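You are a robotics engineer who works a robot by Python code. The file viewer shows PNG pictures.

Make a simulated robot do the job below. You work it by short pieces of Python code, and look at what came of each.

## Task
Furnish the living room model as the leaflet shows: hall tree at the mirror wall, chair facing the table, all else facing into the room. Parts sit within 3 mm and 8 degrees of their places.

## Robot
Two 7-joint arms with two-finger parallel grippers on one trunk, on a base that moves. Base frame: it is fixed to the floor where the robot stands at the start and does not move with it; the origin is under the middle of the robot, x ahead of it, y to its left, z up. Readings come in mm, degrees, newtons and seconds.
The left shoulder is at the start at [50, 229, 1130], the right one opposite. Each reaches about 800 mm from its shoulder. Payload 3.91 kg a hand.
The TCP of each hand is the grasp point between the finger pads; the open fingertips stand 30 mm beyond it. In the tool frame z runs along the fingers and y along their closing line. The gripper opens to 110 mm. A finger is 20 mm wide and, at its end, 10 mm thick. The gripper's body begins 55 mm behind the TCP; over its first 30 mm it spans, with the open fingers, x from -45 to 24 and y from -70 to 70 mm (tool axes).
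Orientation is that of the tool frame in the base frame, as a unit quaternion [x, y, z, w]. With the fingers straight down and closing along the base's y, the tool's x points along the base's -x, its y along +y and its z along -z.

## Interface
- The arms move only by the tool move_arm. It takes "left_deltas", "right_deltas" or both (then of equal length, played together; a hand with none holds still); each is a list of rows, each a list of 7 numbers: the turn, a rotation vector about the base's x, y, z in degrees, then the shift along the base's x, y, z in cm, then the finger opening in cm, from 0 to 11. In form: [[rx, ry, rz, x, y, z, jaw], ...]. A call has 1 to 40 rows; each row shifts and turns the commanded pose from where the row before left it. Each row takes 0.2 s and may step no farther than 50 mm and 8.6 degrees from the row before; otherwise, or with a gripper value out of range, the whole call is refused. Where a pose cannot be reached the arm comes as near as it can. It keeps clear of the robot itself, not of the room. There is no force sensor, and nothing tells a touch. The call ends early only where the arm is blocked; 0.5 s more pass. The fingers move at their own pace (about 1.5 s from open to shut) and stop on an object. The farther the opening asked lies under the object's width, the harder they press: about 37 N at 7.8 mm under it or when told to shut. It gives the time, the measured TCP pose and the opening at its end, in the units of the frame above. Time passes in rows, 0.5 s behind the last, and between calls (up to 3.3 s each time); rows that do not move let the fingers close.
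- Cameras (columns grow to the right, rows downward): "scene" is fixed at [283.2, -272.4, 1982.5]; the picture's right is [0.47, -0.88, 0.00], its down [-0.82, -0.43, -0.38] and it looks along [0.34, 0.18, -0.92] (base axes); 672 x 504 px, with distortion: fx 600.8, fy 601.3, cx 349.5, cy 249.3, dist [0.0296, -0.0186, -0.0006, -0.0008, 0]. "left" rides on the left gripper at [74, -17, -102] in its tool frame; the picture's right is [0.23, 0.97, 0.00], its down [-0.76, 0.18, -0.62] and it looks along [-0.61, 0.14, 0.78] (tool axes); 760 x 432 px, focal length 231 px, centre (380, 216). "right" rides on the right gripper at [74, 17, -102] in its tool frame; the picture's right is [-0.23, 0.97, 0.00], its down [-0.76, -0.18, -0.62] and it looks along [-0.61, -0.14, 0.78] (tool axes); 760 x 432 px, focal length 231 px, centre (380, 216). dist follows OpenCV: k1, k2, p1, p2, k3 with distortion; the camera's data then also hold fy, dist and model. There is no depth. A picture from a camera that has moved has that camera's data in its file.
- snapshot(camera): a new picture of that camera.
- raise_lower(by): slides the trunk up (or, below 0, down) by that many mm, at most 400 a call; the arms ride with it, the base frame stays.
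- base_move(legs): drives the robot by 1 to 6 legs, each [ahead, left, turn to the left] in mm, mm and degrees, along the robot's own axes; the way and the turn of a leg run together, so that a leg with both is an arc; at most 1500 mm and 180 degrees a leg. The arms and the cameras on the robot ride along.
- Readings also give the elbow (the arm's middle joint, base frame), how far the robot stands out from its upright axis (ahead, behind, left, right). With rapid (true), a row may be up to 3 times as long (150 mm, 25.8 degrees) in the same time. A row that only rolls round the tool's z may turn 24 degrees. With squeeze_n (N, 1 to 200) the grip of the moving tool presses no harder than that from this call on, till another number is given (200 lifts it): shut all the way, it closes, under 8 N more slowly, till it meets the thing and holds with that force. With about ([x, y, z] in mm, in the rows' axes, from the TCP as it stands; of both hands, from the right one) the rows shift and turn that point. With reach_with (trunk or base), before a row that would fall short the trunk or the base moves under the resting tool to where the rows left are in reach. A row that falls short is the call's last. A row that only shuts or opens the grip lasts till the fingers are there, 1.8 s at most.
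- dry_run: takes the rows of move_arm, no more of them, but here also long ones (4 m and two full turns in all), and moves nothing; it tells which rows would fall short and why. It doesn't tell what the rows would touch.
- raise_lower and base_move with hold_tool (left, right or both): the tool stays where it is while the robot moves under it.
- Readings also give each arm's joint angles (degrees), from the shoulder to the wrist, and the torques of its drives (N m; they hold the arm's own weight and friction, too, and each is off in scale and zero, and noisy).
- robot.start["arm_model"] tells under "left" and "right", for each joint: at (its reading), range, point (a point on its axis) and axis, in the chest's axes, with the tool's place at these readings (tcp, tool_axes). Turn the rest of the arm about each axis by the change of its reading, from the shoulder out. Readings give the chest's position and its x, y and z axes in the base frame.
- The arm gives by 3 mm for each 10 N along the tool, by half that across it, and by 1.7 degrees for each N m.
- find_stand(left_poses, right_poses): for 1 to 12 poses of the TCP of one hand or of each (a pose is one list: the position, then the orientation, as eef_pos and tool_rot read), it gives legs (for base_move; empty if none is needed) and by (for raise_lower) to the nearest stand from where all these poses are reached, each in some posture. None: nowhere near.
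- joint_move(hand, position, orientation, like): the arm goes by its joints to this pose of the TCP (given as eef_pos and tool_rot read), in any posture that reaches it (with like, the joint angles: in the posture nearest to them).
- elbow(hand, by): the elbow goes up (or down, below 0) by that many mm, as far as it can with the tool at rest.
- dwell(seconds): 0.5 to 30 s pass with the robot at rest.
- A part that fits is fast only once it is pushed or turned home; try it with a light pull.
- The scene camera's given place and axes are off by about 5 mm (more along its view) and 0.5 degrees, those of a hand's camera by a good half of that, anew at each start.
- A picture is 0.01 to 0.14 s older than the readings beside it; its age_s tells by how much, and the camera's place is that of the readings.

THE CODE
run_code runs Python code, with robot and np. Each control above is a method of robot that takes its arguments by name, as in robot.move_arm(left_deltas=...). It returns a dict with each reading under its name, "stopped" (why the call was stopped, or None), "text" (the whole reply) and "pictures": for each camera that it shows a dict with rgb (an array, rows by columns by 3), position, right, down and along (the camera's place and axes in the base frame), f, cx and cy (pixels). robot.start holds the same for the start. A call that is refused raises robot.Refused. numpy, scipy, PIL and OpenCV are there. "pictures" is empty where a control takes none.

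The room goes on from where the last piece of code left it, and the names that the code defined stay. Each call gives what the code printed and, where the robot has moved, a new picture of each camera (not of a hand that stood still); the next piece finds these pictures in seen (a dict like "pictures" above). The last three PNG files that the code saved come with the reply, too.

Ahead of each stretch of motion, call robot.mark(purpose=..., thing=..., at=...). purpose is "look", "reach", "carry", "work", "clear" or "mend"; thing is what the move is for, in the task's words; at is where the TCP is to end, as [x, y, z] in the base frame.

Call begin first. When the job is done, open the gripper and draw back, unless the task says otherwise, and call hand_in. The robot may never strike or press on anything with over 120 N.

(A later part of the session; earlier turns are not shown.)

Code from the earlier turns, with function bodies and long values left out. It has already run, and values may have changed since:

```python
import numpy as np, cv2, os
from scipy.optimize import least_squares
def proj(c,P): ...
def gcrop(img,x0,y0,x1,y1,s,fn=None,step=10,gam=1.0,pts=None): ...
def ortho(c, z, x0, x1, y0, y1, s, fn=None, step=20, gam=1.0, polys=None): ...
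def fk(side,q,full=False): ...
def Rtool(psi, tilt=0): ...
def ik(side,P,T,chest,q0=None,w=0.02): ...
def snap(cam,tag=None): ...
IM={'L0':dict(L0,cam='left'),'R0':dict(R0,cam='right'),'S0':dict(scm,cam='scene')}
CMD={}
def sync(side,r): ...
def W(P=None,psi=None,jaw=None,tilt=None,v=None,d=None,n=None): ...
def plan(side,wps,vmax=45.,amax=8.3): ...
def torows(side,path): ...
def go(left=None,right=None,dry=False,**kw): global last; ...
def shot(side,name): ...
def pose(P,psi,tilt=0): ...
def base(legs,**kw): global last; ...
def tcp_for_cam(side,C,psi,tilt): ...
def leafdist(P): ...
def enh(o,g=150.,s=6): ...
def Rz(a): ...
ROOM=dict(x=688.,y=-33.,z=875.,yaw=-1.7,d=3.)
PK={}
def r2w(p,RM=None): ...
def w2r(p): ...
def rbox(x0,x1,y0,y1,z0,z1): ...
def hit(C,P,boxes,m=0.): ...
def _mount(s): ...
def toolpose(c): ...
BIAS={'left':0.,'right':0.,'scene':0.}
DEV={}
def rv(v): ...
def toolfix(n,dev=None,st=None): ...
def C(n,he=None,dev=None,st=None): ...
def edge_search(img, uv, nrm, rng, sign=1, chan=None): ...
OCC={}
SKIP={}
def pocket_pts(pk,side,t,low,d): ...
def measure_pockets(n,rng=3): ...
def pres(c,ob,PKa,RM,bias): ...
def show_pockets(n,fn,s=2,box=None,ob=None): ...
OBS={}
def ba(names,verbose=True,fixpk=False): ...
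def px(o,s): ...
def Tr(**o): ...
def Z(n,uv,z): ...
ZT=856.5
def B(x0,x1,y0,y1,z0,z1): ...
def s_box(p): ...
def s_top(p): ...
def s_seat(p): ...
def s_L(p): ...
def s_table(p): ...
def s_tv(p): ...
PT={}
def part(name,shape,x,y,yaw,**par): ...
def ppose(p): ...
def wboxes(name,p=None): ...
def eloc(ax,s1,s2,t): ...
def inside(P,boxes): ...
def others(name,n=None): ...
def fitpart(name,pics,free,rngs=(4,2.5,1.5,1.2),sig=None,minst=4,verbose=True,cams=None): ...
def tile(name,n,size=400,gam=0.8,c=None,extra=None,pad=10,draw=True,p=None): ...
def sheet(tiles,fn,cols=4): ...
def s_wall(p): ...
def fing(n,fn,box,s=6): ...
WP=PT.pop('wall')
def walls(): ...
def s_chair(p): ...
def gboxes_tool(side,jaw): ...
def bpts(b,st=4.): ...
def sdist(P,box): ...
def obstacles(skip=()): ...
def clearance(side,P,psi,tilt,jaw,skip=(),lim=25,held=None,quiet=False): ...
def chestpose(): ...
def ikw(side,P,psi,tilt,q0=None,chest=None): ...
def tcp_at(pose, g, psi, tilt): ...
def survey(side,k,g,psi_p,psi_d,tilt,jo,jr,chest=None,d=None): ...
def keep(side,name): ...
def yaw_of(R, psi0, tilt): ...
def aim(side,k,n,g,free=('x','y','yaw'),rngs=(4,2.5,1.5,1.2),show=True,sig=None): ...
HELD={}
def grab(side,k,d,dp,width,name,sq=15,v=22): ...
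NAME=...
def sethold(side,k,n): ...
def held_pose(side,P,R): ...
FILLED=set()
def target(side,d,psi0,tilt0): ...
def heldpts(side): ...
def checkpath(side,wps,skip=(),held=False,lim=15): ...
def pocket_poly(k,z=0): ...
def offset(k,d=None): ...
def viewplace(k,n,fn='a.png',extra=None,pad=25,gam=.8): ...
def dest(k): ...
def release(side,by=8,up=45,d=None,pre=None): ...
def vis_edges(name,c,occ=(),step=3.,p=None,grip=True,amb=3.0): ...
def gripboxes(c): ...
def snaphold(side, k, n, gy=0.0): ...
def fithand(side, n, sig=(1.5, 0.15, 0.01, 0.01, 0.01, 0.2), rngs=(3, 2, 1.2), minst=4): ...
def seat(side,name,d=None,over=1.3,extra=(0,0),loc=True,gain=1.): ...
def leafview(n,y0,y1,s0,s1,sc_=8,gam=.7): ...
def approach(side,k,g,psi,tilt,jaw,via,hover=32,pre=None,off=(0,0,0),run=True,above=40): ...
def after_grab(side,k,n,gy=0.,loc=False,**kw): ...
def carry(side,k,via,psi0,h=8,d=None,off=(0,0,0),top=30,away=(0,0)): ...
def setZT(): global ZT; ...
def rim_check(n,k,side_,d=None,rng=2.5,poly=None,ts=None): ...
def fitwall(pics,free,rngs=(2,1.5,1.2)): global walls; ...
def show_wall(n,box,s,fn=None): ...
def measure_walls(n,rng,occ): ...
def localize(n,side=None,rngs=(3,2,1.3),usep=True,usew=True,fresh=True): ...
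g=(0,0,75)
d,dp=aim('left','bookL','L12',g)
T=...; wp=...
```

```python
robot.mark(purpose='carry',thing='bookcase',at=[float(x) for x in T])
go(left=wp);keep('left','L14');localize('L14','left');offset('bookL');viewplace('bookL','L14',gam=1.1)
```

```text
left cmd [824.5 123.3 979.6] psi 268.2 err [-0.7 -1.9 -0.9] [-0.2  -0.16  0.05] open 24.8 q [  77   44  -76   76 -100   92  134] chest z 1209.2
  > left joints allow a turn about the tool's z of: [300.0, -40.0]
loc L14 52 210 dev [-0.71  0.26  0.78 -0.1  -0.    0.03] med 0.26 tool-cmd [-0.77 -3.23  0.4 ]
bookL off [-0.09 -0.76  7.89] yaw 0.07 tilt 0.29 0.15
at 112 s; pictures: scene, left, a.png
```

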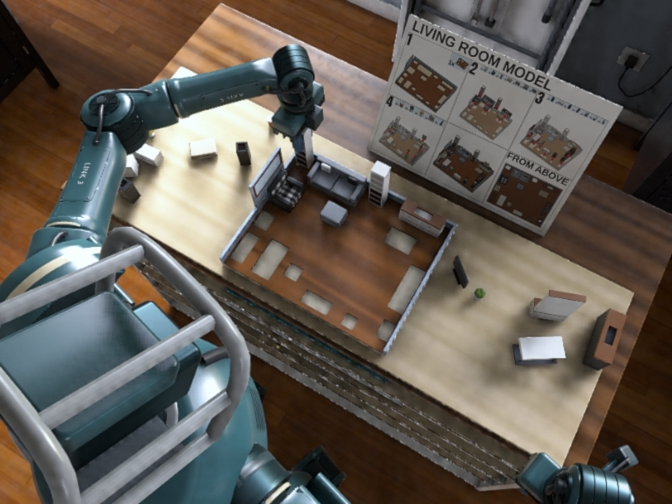

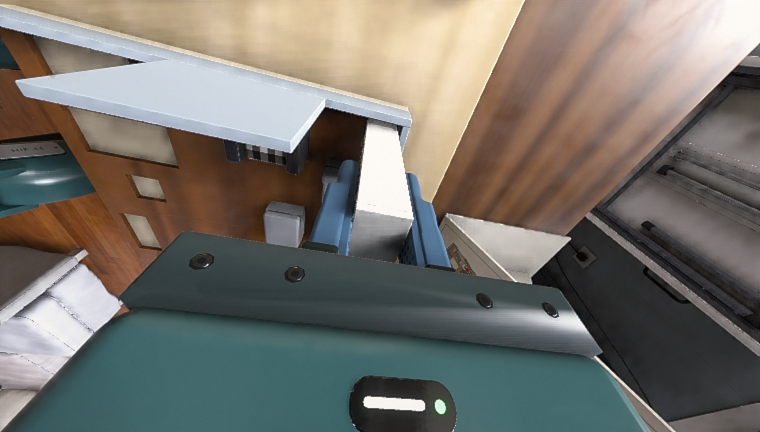

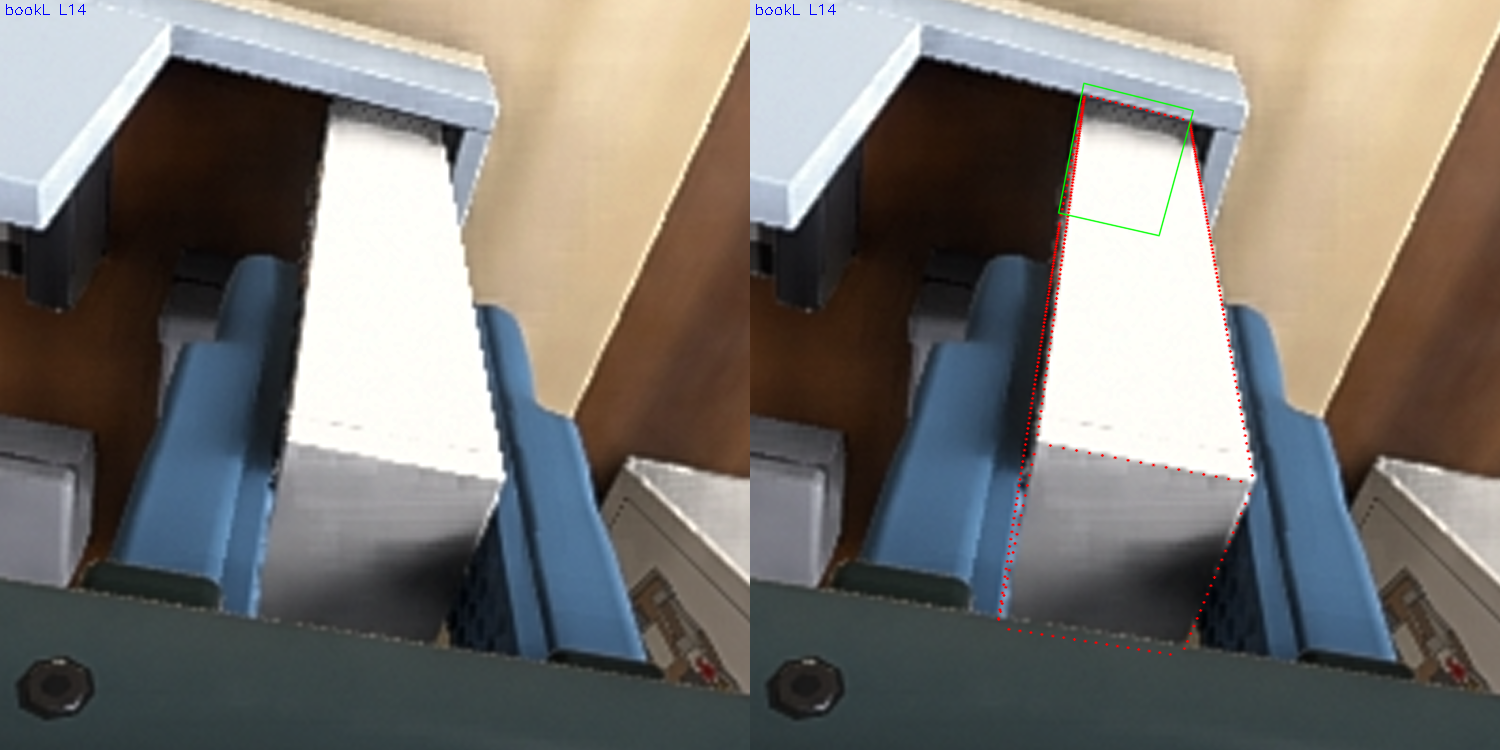

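```python
seat('left','L15',extra=(.25,.1));viewplace('bookL','L15',gam=1.1)
```

```text
left cmd [824.8 124.1 970.4] psi 268.2 err [ 0.5 -1.1  2.6] [-0.36  0.01  0.05] open 24.8 q [  76   45  -76   76 -101   92  133] chest z 1209.2
  > left joints allow a turn about the tool's z of: [300.0, -40.0]
loc L15 41 191 dev [-0.84  0.89 -0.59 -0.06 -0.08  0.01] med 0.26 tool-cmd [-0.78 -2.02  2.03]
bookL off [0.12 1.03 0.33] yaw 0.01 tilt 0.44 0.09
at 113 s; pictures: scene, left, a.png
```

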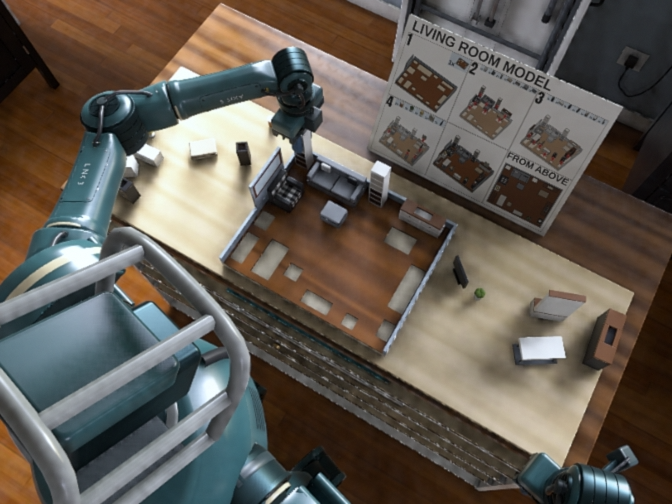

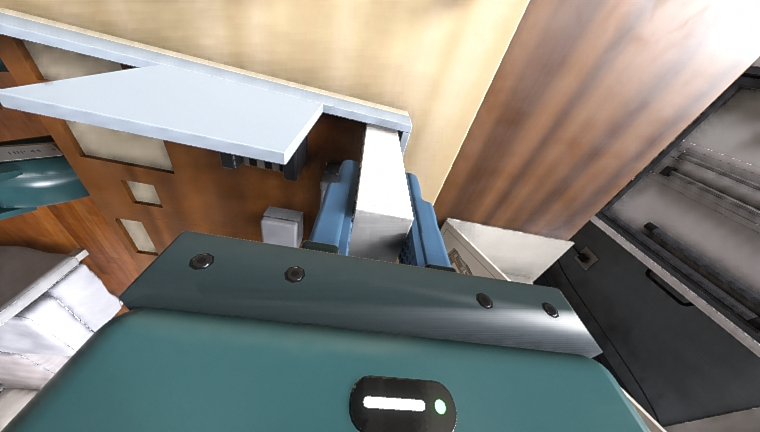

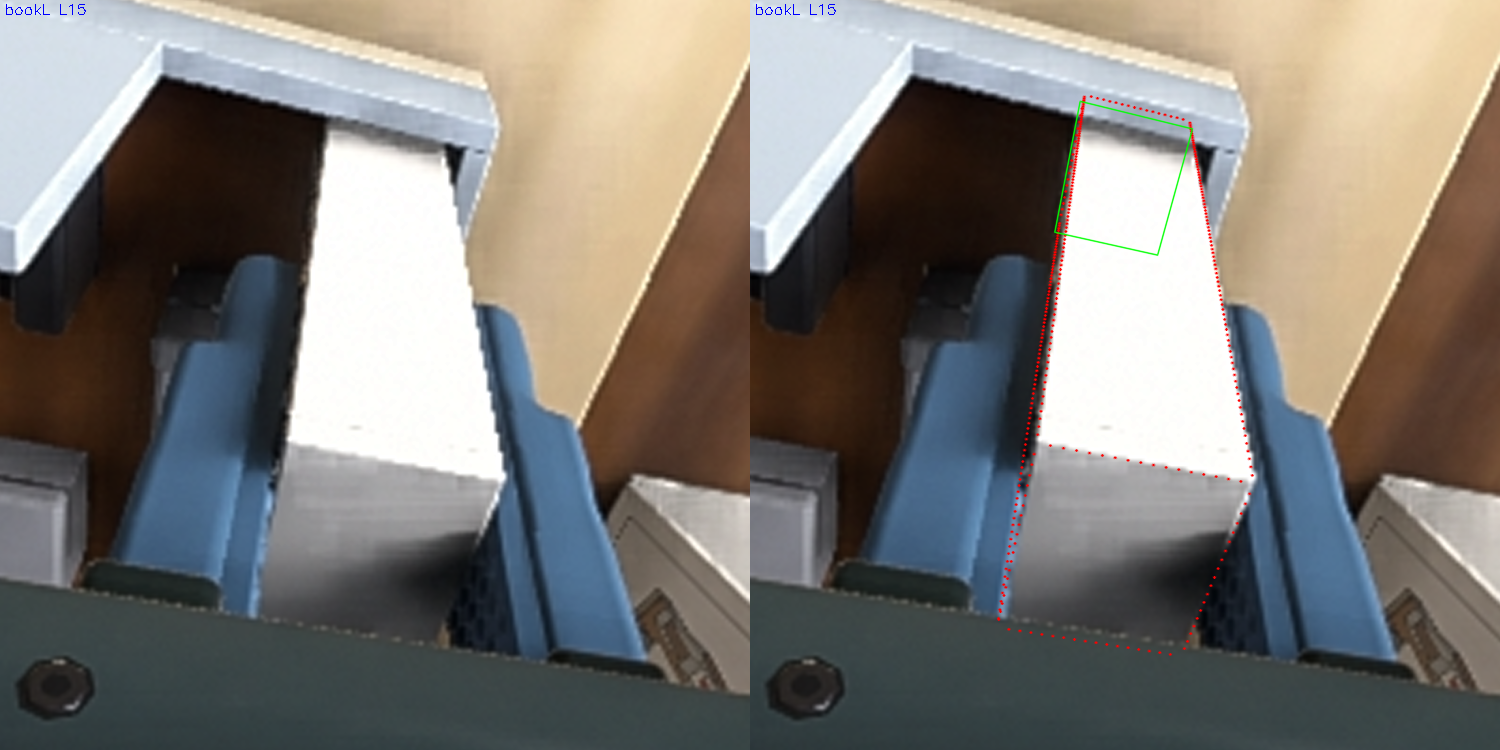

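```python
PT['bookL']['p'].update(dest('bookL'))
go(left=release('left',by=10,up=85));keep('left','L16');localize('L16');fitpart('bookL',['L16'],['x','y','z'],rngs=(2,1.2));offset('bookL');PT['bookL']['p'].update(dest('bookL'));viewplace('bookL','L16','b.png',gam=1.1)
PT['ctable']['p']['yaw']=-140.6+180
g=(0,0,6.7)
P=tcp_at(dest('ctable'),g,178,0);print(ikw('left',P,178,0));clearance('left',P,178,0,64,skip=['ctable'])
wp,T=approach('left','ctable',g,219.4,0,72,[W((800,230,1055),psi=245,jaw=55)],hover=30,off=(-.5,-3,0),above=50)
robot.mark(purpose='reach',thing='footstool',at=[float(x) for x in T])
go(left=wp);keep('left','L17');localize('L17')
d,dp=aim('left','ctable','L17',g)
```

```text
left cmd [ 824.8  124.1 1055.4] psi 268.2 err [-0.9 -0.3 -0.9] [-0.04  0.17  0.05] open 34.6 q [ 84  44 -73  76 -98 102 134] chest z 1209.2
  > left joints allow a turn about the tool's z of: [300.0, -40.0]
loc L16 96 234 dev [-0.75 -0.   -0.6  -0.04 -0.05  0.08] med 0.14 tool-cmd [-1.19 -1.93 -1.15]
bookL x=824.6(0.30) y=122.9(0.76) z=869.6(1.39) n 61 med 0.13
bookL off [0.28 1.71 0.93] yaw 0.00 tilt 0.00 0.00
(array([ 81,   7, -97,  58, -93,  78,  65]), 0.0)
   clear [('bookR', (-0.6, 'upper')), ('floor', (2.7, 'tip+')), ('mat', (20.6, 'tip+'))]
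grasp at [754.5 337.6 891.5]
   clear [('mat', (6.7, 'tip+'))]
path 10 rows []
10 rows every row is in reach
left cmd [754.5 337.6 921.5] psi 219.4 err [ 0.3 -2.2  0.2] [0.03 0.25 0.22] open 72.3 q [ 64  77 -76  89 -96  79  67] chest z 1209.2
  > left joints allow a turn about the tool's z of: [230.0, -100.0]
loc L17 0 7 dev [-0.66 -0.   -0.23  0.01  0.01 -0.03] med 0.17 tool-cmd [-0.35 -3.14  1.46]
ctable x=754.8(0.11) y=335.1(0.12) yaw=39.9(0.36) n 59 med 0.18
tool [754.2 334.5 923. ] 219.6 -> shift [  0.6   0.7 -31.5] dpsi 0.29  tool-cmd [-0.3 -3.1  1.5]
at 118 s; pictures: scene, left, b.png, a.png
```

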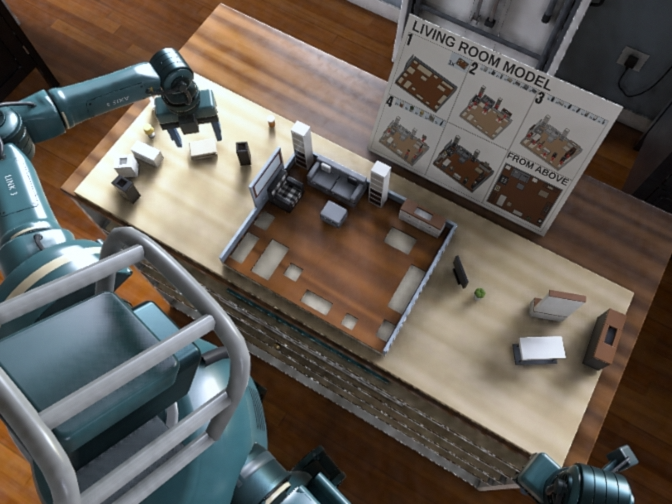

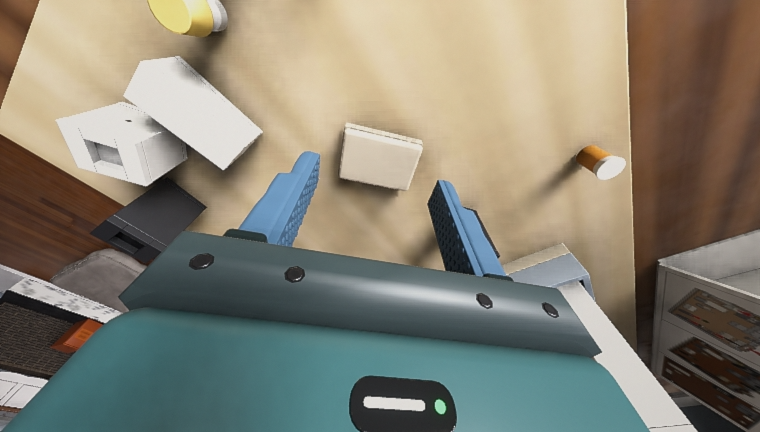

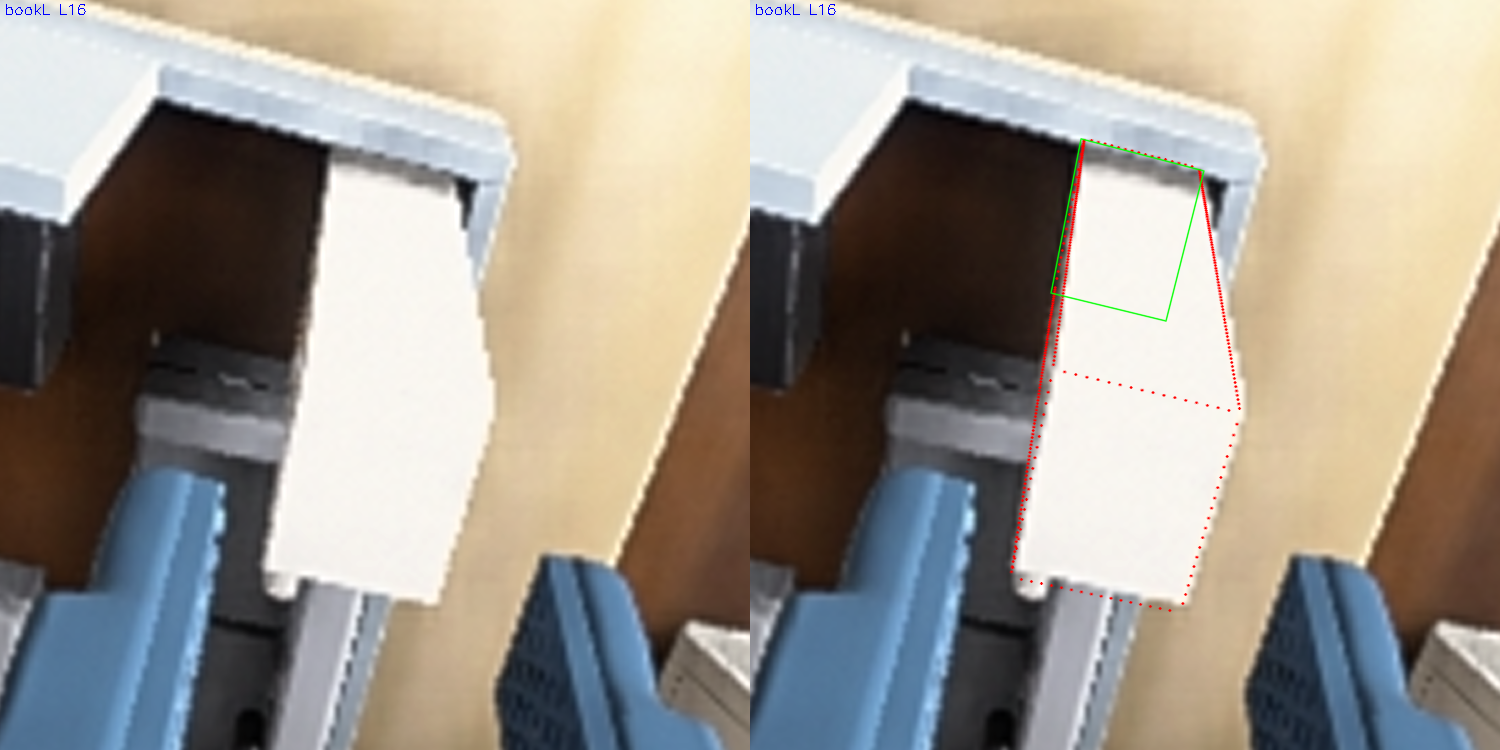

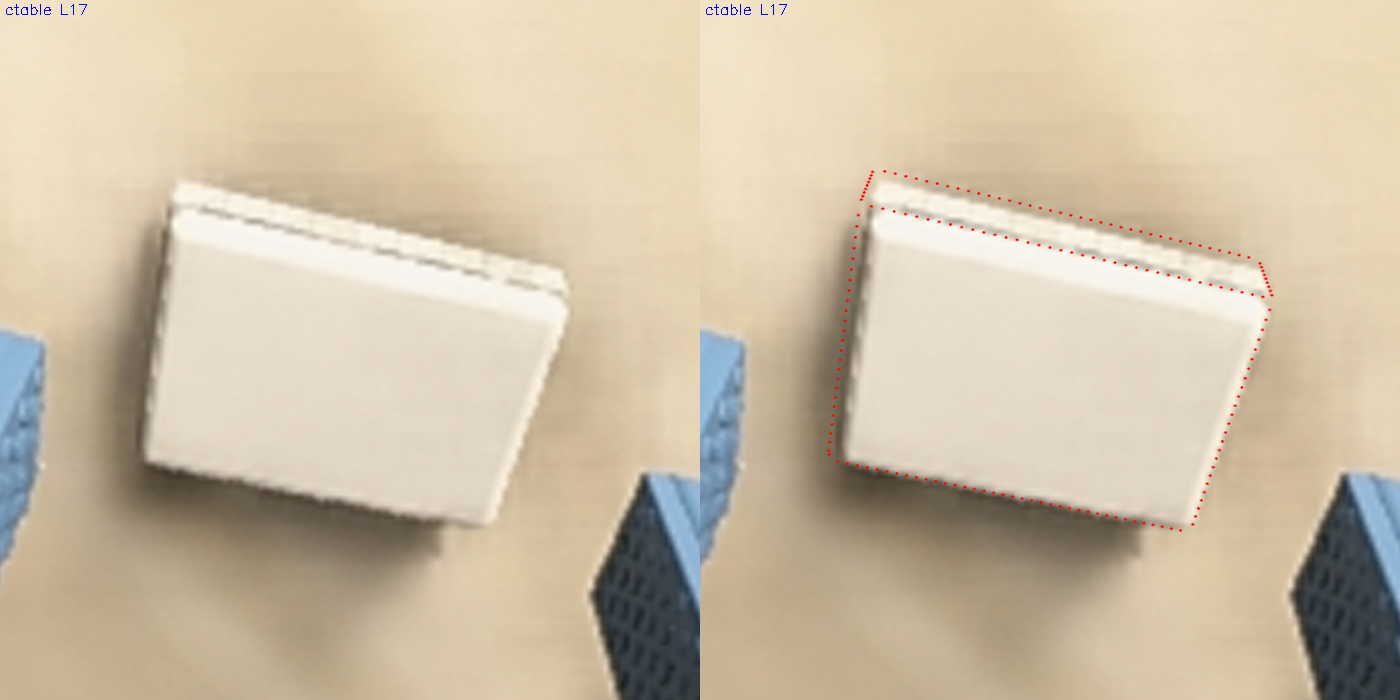

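```python
def s_pouf(p): return [B(-p['D']/2,p['D']/2,-p['W']/2,p['W']/2,0,p['hb']),B(-p['D']/2+p['i'],p['D']/2-p['i'],-p['W']/2+p['i'],p['W']/2-p['i'],p['hb']+.5,p['H'])]
PT['ctable']['shape']=s_pouf;PT['ctable']['p'].update(yaw=219.7,hb=8.,i=1.2,H=15,x=754.,y=334.2)
def click_fit(k,n,pairs,free,sig=None):
    p=PT[k]['p'];c=C(n)
    def f(x):
        q=dict(p,**dict(zip(free,x)));o,R=ppose(q)
        return np.concatenate([proj(c,o+R@np.array(fn(q)))[0]-uv for fn,uv in pairs])
    r=least_squares(f,[p[a] for a in free]);p.update(zip(free,map(float,r.x)));print(dict(zip(free,r.x.round(2))),r.fun.round(1))
c=C('L17');gcrop(c['rgb'],325,110,435,205,12,'a.png',gam=1.6,step=5)
g=(7,0,7.5);P=tcp_at(dest('ctable'),g,178,-6);print(ikw('left',P,178,-6));clearance('left',P,178,-6,64,skip=['ctable'])
```

```text
(array([  81,   10,  -97,   68, -101,   76,   73]), 0.0)
   clear [('floor', (2.5, 'tip-')), ('bookR', (18.6, 'upper')), ('mat', (20.4, 'tip-'))]
at 118 s; pictures: a.png
```

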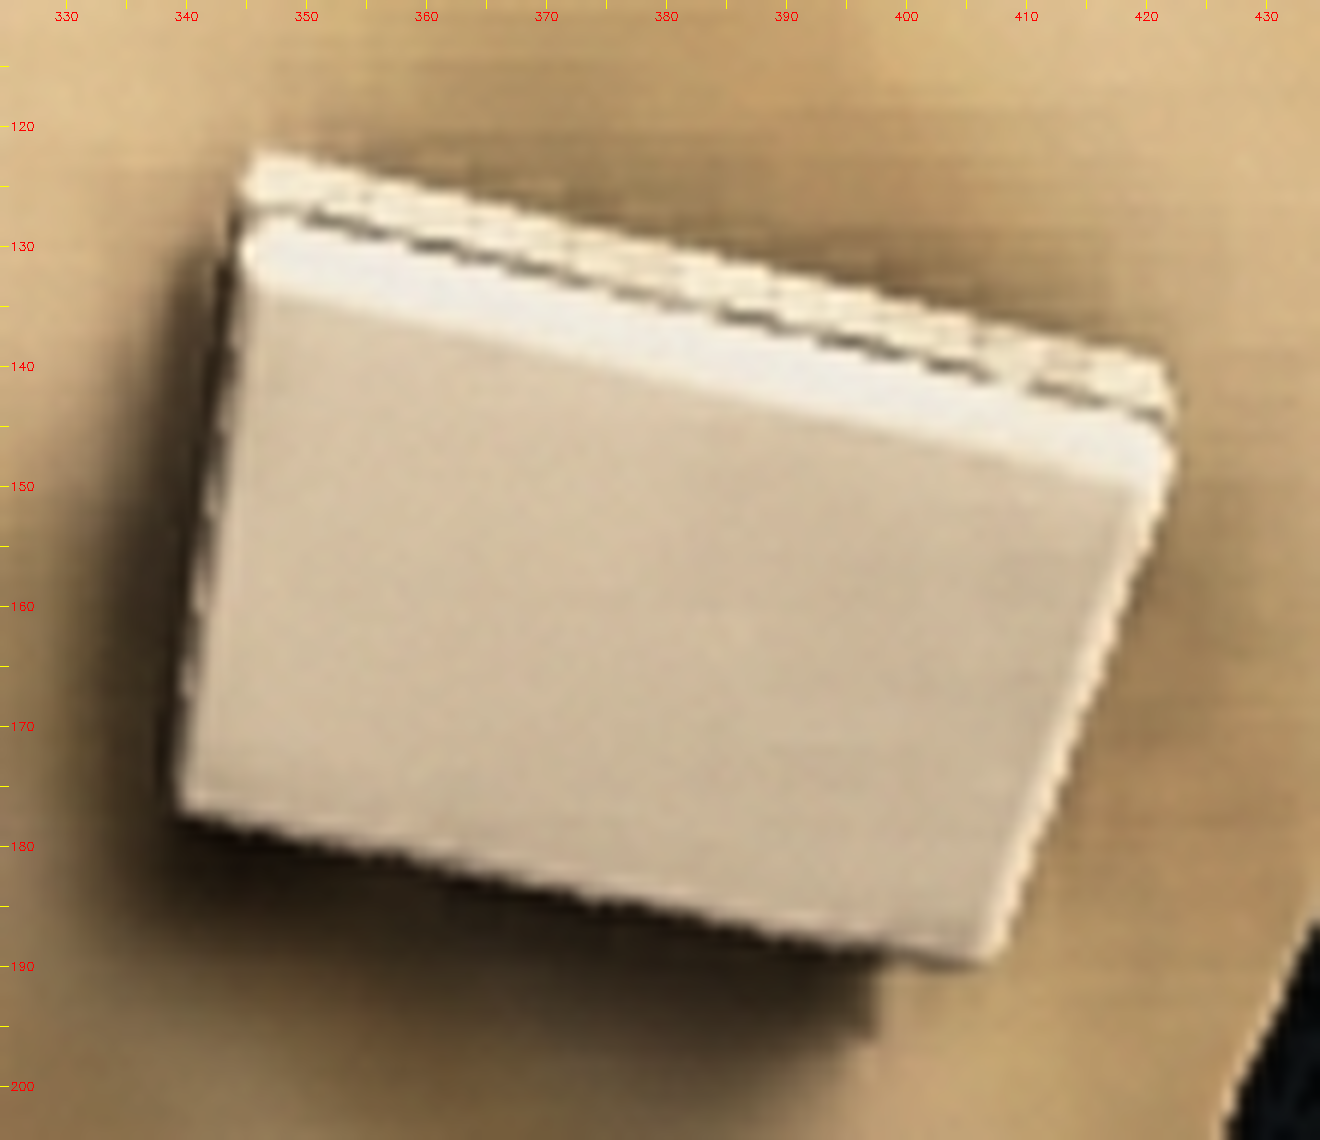

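```python
print(np.linalg.norm(np.diff(Z('L17',[(345.9,121.7),(421.3,139.2)],ZT),axis=0)),PT['ctable']['p']['W'])
click_fit('ctable','L17',[(lambda q:(-q['D']/2,-q['W']/2,0),(345.9,121.7)),(lambda q:(-q['D']/2,q['W']/2,0),(421.3,139.2)),(lambda q:(-q['D']/2,-q['W']/2,q['hb']),(344.3,126)),(lambda q:(-q['D']/2,q['W']/2,q['hb']),(422.3,144.2))],['x','y','yaw','hb'])
fitpart('ctable',['L17','L7','L8','L12','L13','L6'],['H','i'],rngs=(1.5,1.2))
sheet([tile('ctable',n,500,gam=1.3) for n in ('L17','L7','L8','L12','L13','L6')],'a.png',3)
```

```text
55.927095401066566 55.8243120054375
{'x': np.float64(754.29), 'y': np.float64(333.68), 'yaw': np.float64(219.94), 'hb': np.float64(9.03)} [-0.1  0.1 -0.2  0.2 -0.1 -0.1  0.5 -0.1]
ctable H=15.1(0.16) i=1.0(0.08) n 257 med 0.30
at 118 s; pictures: a.png
```

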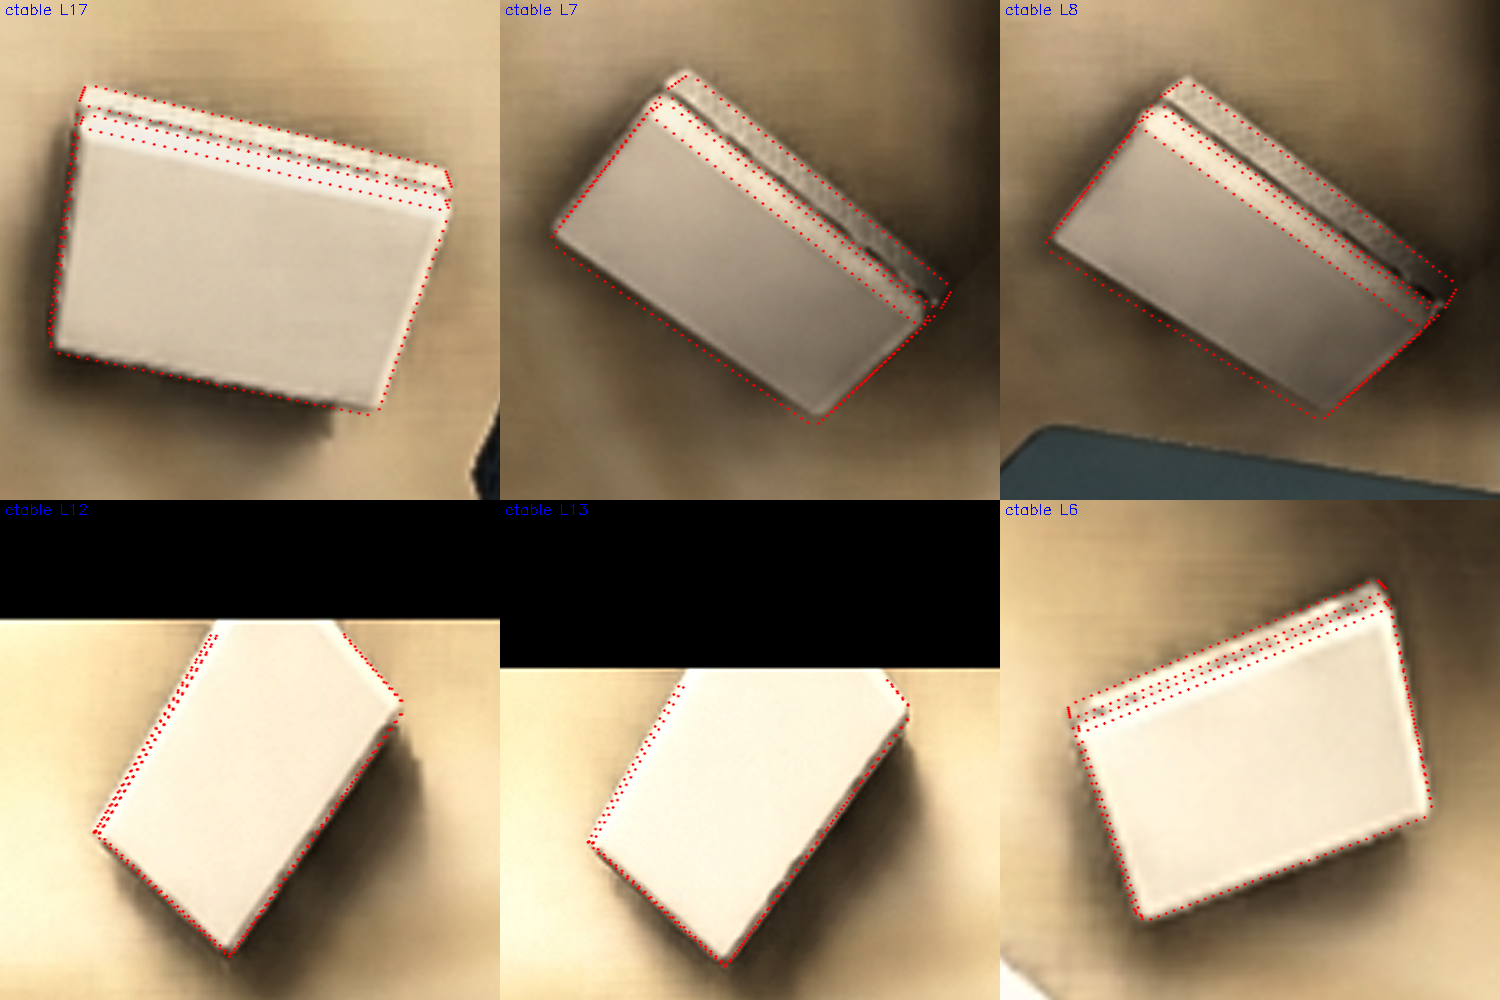

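```python
def grab(side,k,d,dp,width,name,sq=15,v=22,tilt=None):
    cm=CMD[side];T=cm['P']+d
    robot.mark(purpose='reach',thing=NAME[k],at=[float(x) for x in T])
    dz=d[2];mid=cm['P']+np.array([d[0],d[1],dz*0.45])
    go(**{side:[W(mid,psi=cm['psi']+dp,tilt=tilt,v=v),W(T-np.array([0,0,dz*0.12]),v=v),W(T),W(n=1),W(jaw=max(0,width-12))]},squeeze_n=sq)
    keep(side,name)
def aim_at(side,k,n,g,tilt=None):
    c=C(n);cm=CMD[side];p=PT[k]['p'];tilt=cm['tilt'] if tilt is None else tilt
    ps=yaw_of(c['R'],cm['psi'],0);dpsi=(p['yaw']-ps+45)%90-45
    d=tcp_at(p,g,ps+dpsi,tilt)-c['P'];print('shift',d.round(1),'dpsi %.2f'%dpsi);return d,dpsi
g=(7,0,7.2);d,dp=aim_at('left','ctable','L17',g,-6)
grab('left','ctable',d,dp,55.8,'L18',tilt=-6)
snaphold('left','ctable','L18');sheet([tile('ctable','L18',700,draw=False,pad=15,gam=1.3),tile('ctable','L18',700,pad=15,gam=1.3)],'a.png',2)
gcrop(IM['L18']['rgb'],325,135,435,230,12,'b.png',gam=1.4,step=5)
```

```text
shift [ -7.6  -7.3 -31.1] dpsi 0.34
left cmd [746.9 330.3 890.4] psi 219.7 err [ 0.  -1.7  0.7] [ 0.23  0.11 -0.03] open 55.6 q [  60   77  -78   94 -104   72   74] chest z 1209.2
  > left joints allow a turn about the tool's z of: [240.0, -90.0]
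in hand [ 5.92  0.   37.23] part axes in tool [  0.  173.9  -0.4]
at 120 s; pictures: scene, left, a.png, b.png
```

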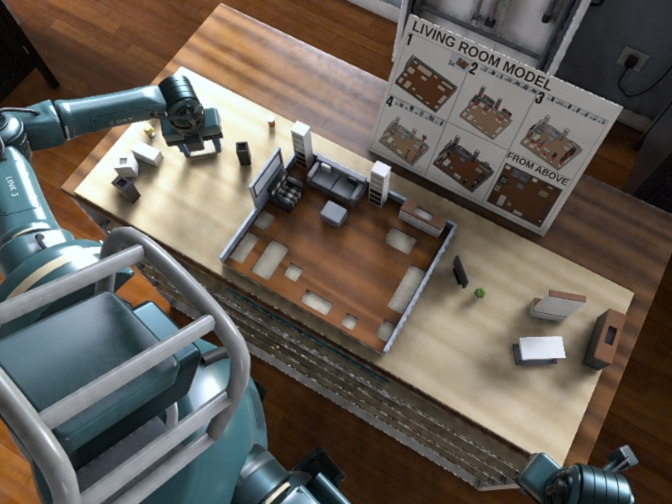

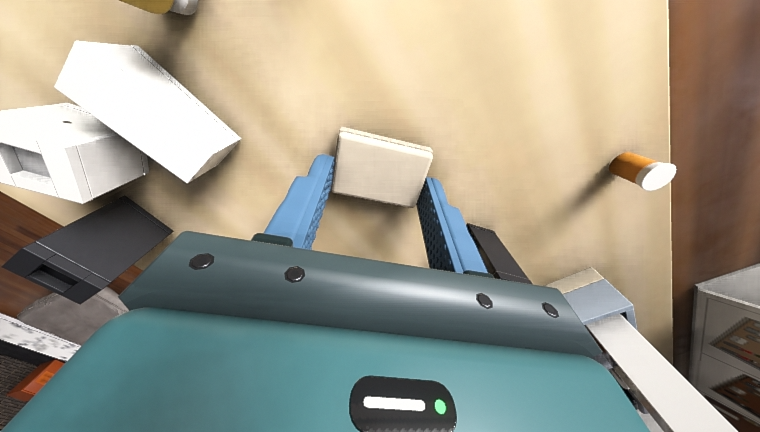

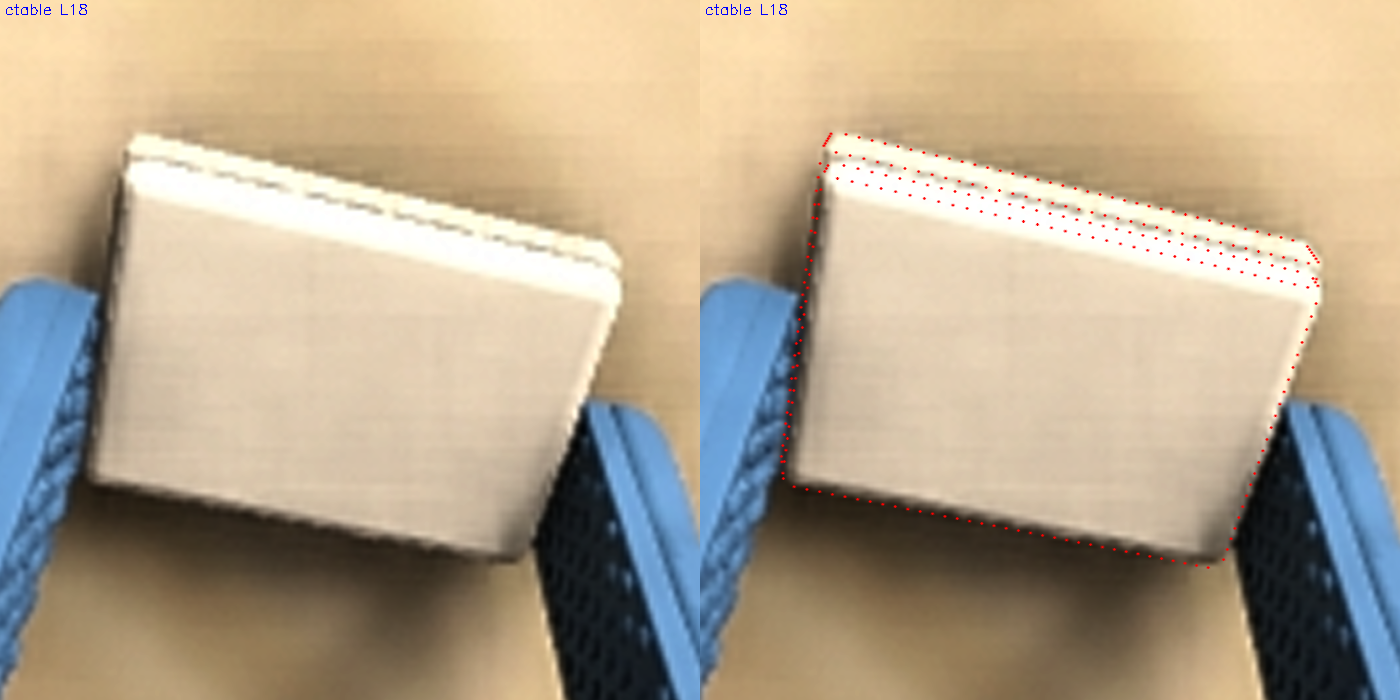

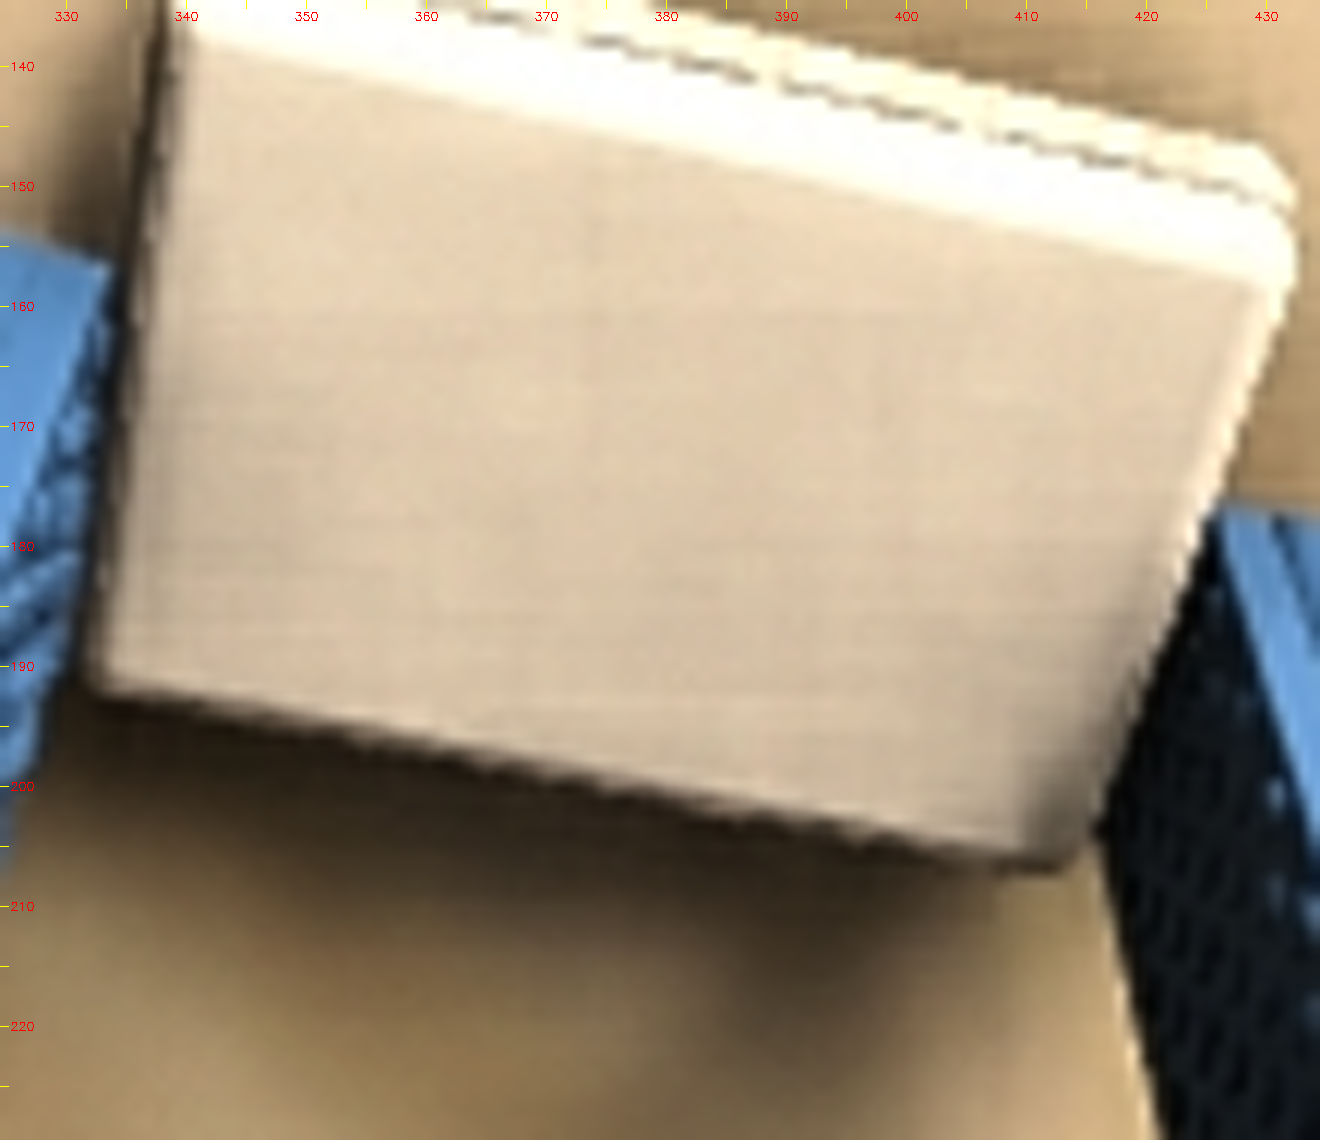

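```python
wp,T=carry('left','ctable',[W(d=(0,0,15)),W((740,300,1010),v=38),W((728,220,1040),psi=208),W((725,60,1040),psi=190),W((735,-110,985),psi='end')],178,off=(-.5,-2.5,.5),top=35,away=(-5,-2))
robot.mark(purpose='carry',thing='footstool',at=[float(x) for x in T])
go(left=wp);keep('left','L19');localize('L19','left');offset('ctable');viewplace('ctable','L19',gam=1.)
```

```text
target [ 749.3 -134.5  904.6] 178.1 -6.13
path 20 rows [('floor', (3.4, 'held', 20)), ('mat', (6.5, 'held', 1))]
20 rows every row is in reach
left cmd [ 749.3 -134.5  912.6] psi 178.1 err [-1.8  0.2  2. ] [-0.14  0.05  0.29] open 55.6 q [  74   11  -84   68 -112   85   72] chest z 1209.1
  > left joints allow a turn about the tool's z of: [240.0, -120.0]
loc L19 15 60 dev [ 0.6   0.47 -0.49 -0.   -0.    0.04] med 0.06 tool-cmd [-1.23 -0.47  1.61]
ctable off [-0.77  1.99  9.1 ] yaw 0.30 tilt 0.41 -0.07
at 124 s; pictures: scene, left, a.png
```

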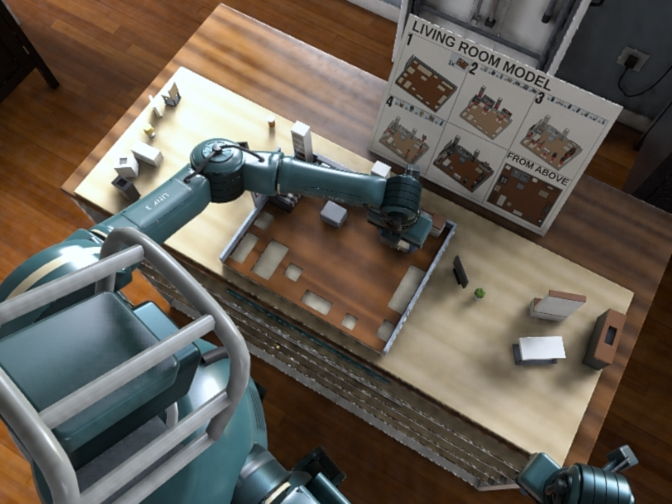

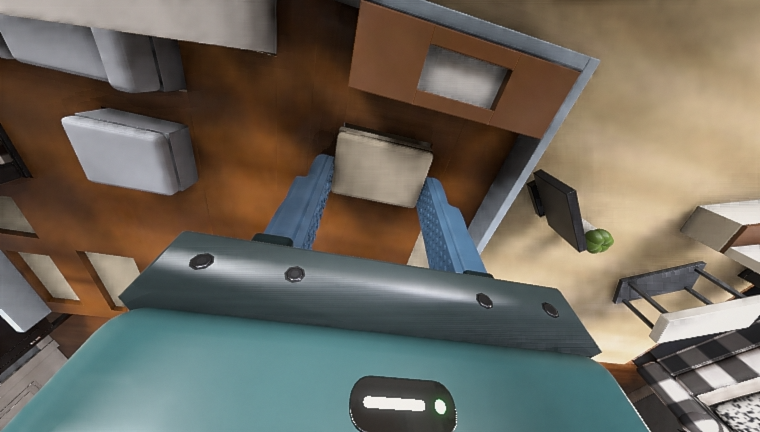

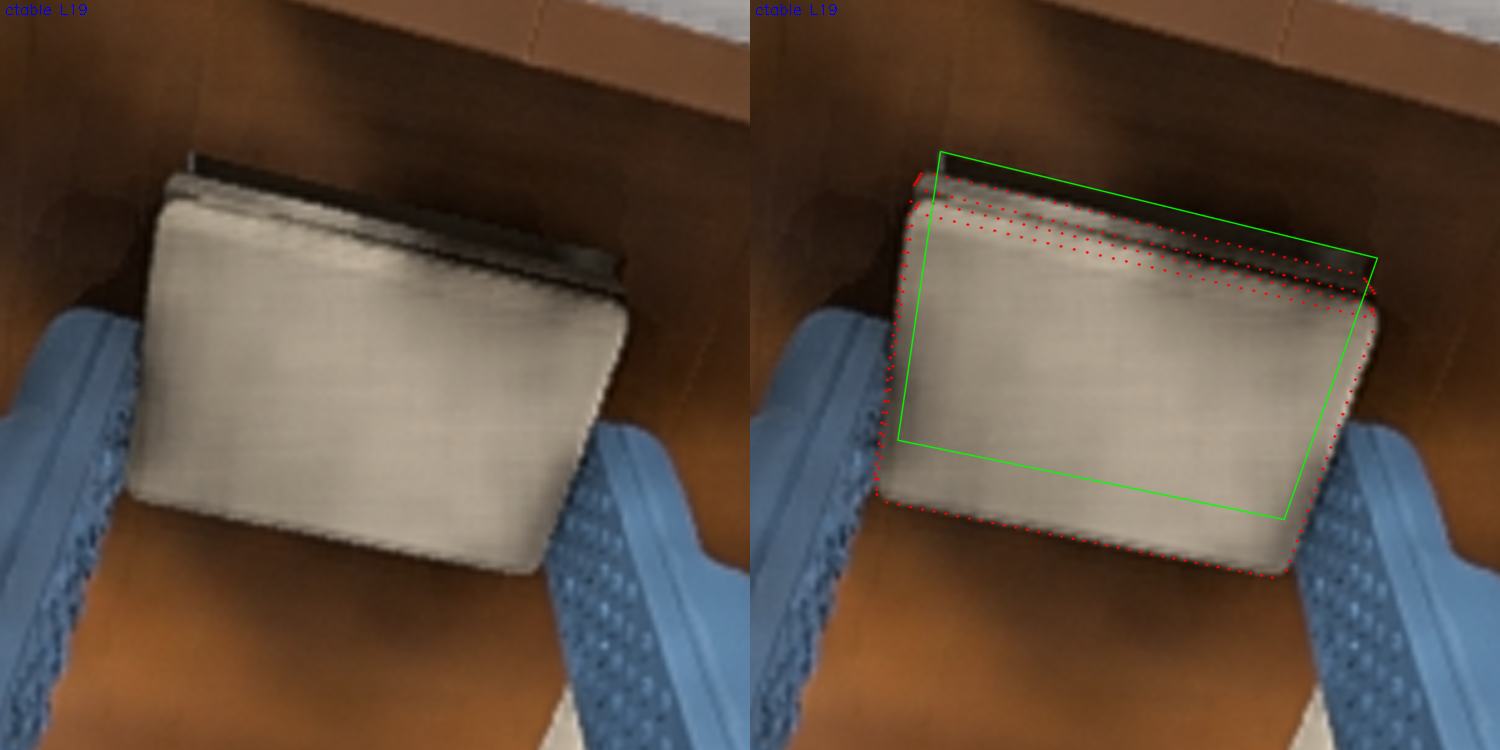

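```python
seat('left','L20',extra=(.15,0),over=1.0);viewplace('ctable','L20',gam=1.)
```

```text
left cmd [ 750.2 -136.4  902.5] psi 177.8 err [0.3 0.2 3.9] [-0.23 -0.06  0.13] open 55.6 q [  73   10  -84   67 -112   84   70] chest z 1209.6
  > left joints allow a turn about the tool's z of: [240.0, -120.0]
loc L20 6 57 dev [-0.81  0.06  1.04  0.04  0.03  0.03] med 0.07 tool-cmd [-0.77 -1.19  5.41]
ctable off [ 0.7  -0.83  2.83] yaw -0.21 tilt 0.50 0.08
at 125 s; pictures: scene, left, a.png
```

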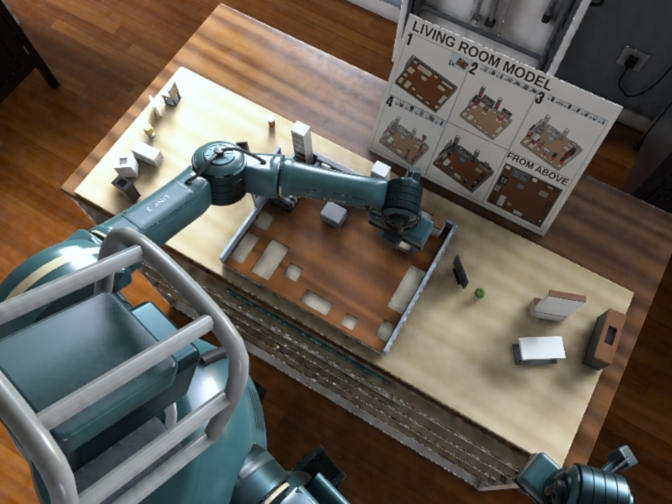

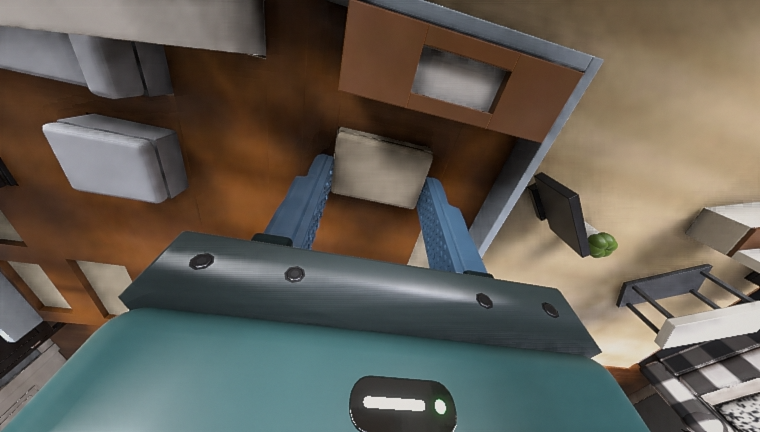

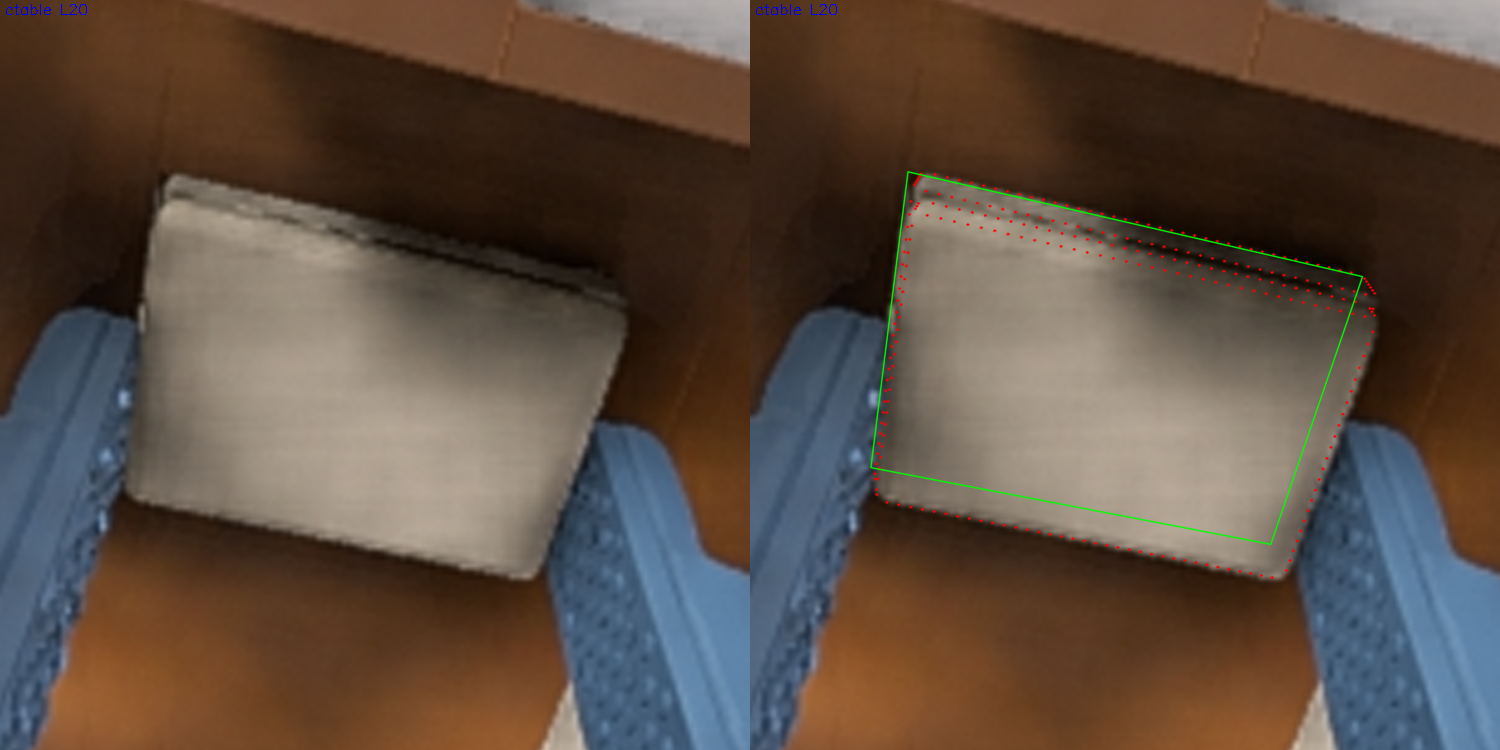

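```python
robot.mark(purpose='mend',thing='footstool',at=[749.6,-135.6,903])
go(left=[W(d=(-.3,.4,3.6)),W(d=(-.35,.5,0)),W(n=1),W(d=(0,0,-3.6),n=2),W(n=1)])
keep('left','L21');localize('L21','left');offset('ctable');viewplace('ctable','L21',gam=.8)
```

```text
left cmd [ 749.6 -135.5  902.5] psi 177.8 err [-0.7 -2.1  1.6] [ 0.21 -0.07  0.38] open 55.5 q [  73   10  -84   67 -112   84   71] chest z 1208.6
  > left joints allow a turn about the tool's z of: [240.0, -120.0]
loc L21 14 55 dev [ 0.25  0.32  0.2   0.08  0.04 -0.  ] med 0.10 tool-cmd [-1.   -2.29  2.92]
ctable off [-0.2  -0.67  0.33] yaw -0.04 tilt -0.01 0.03
at 126 s; pictures: scene, a.png
```

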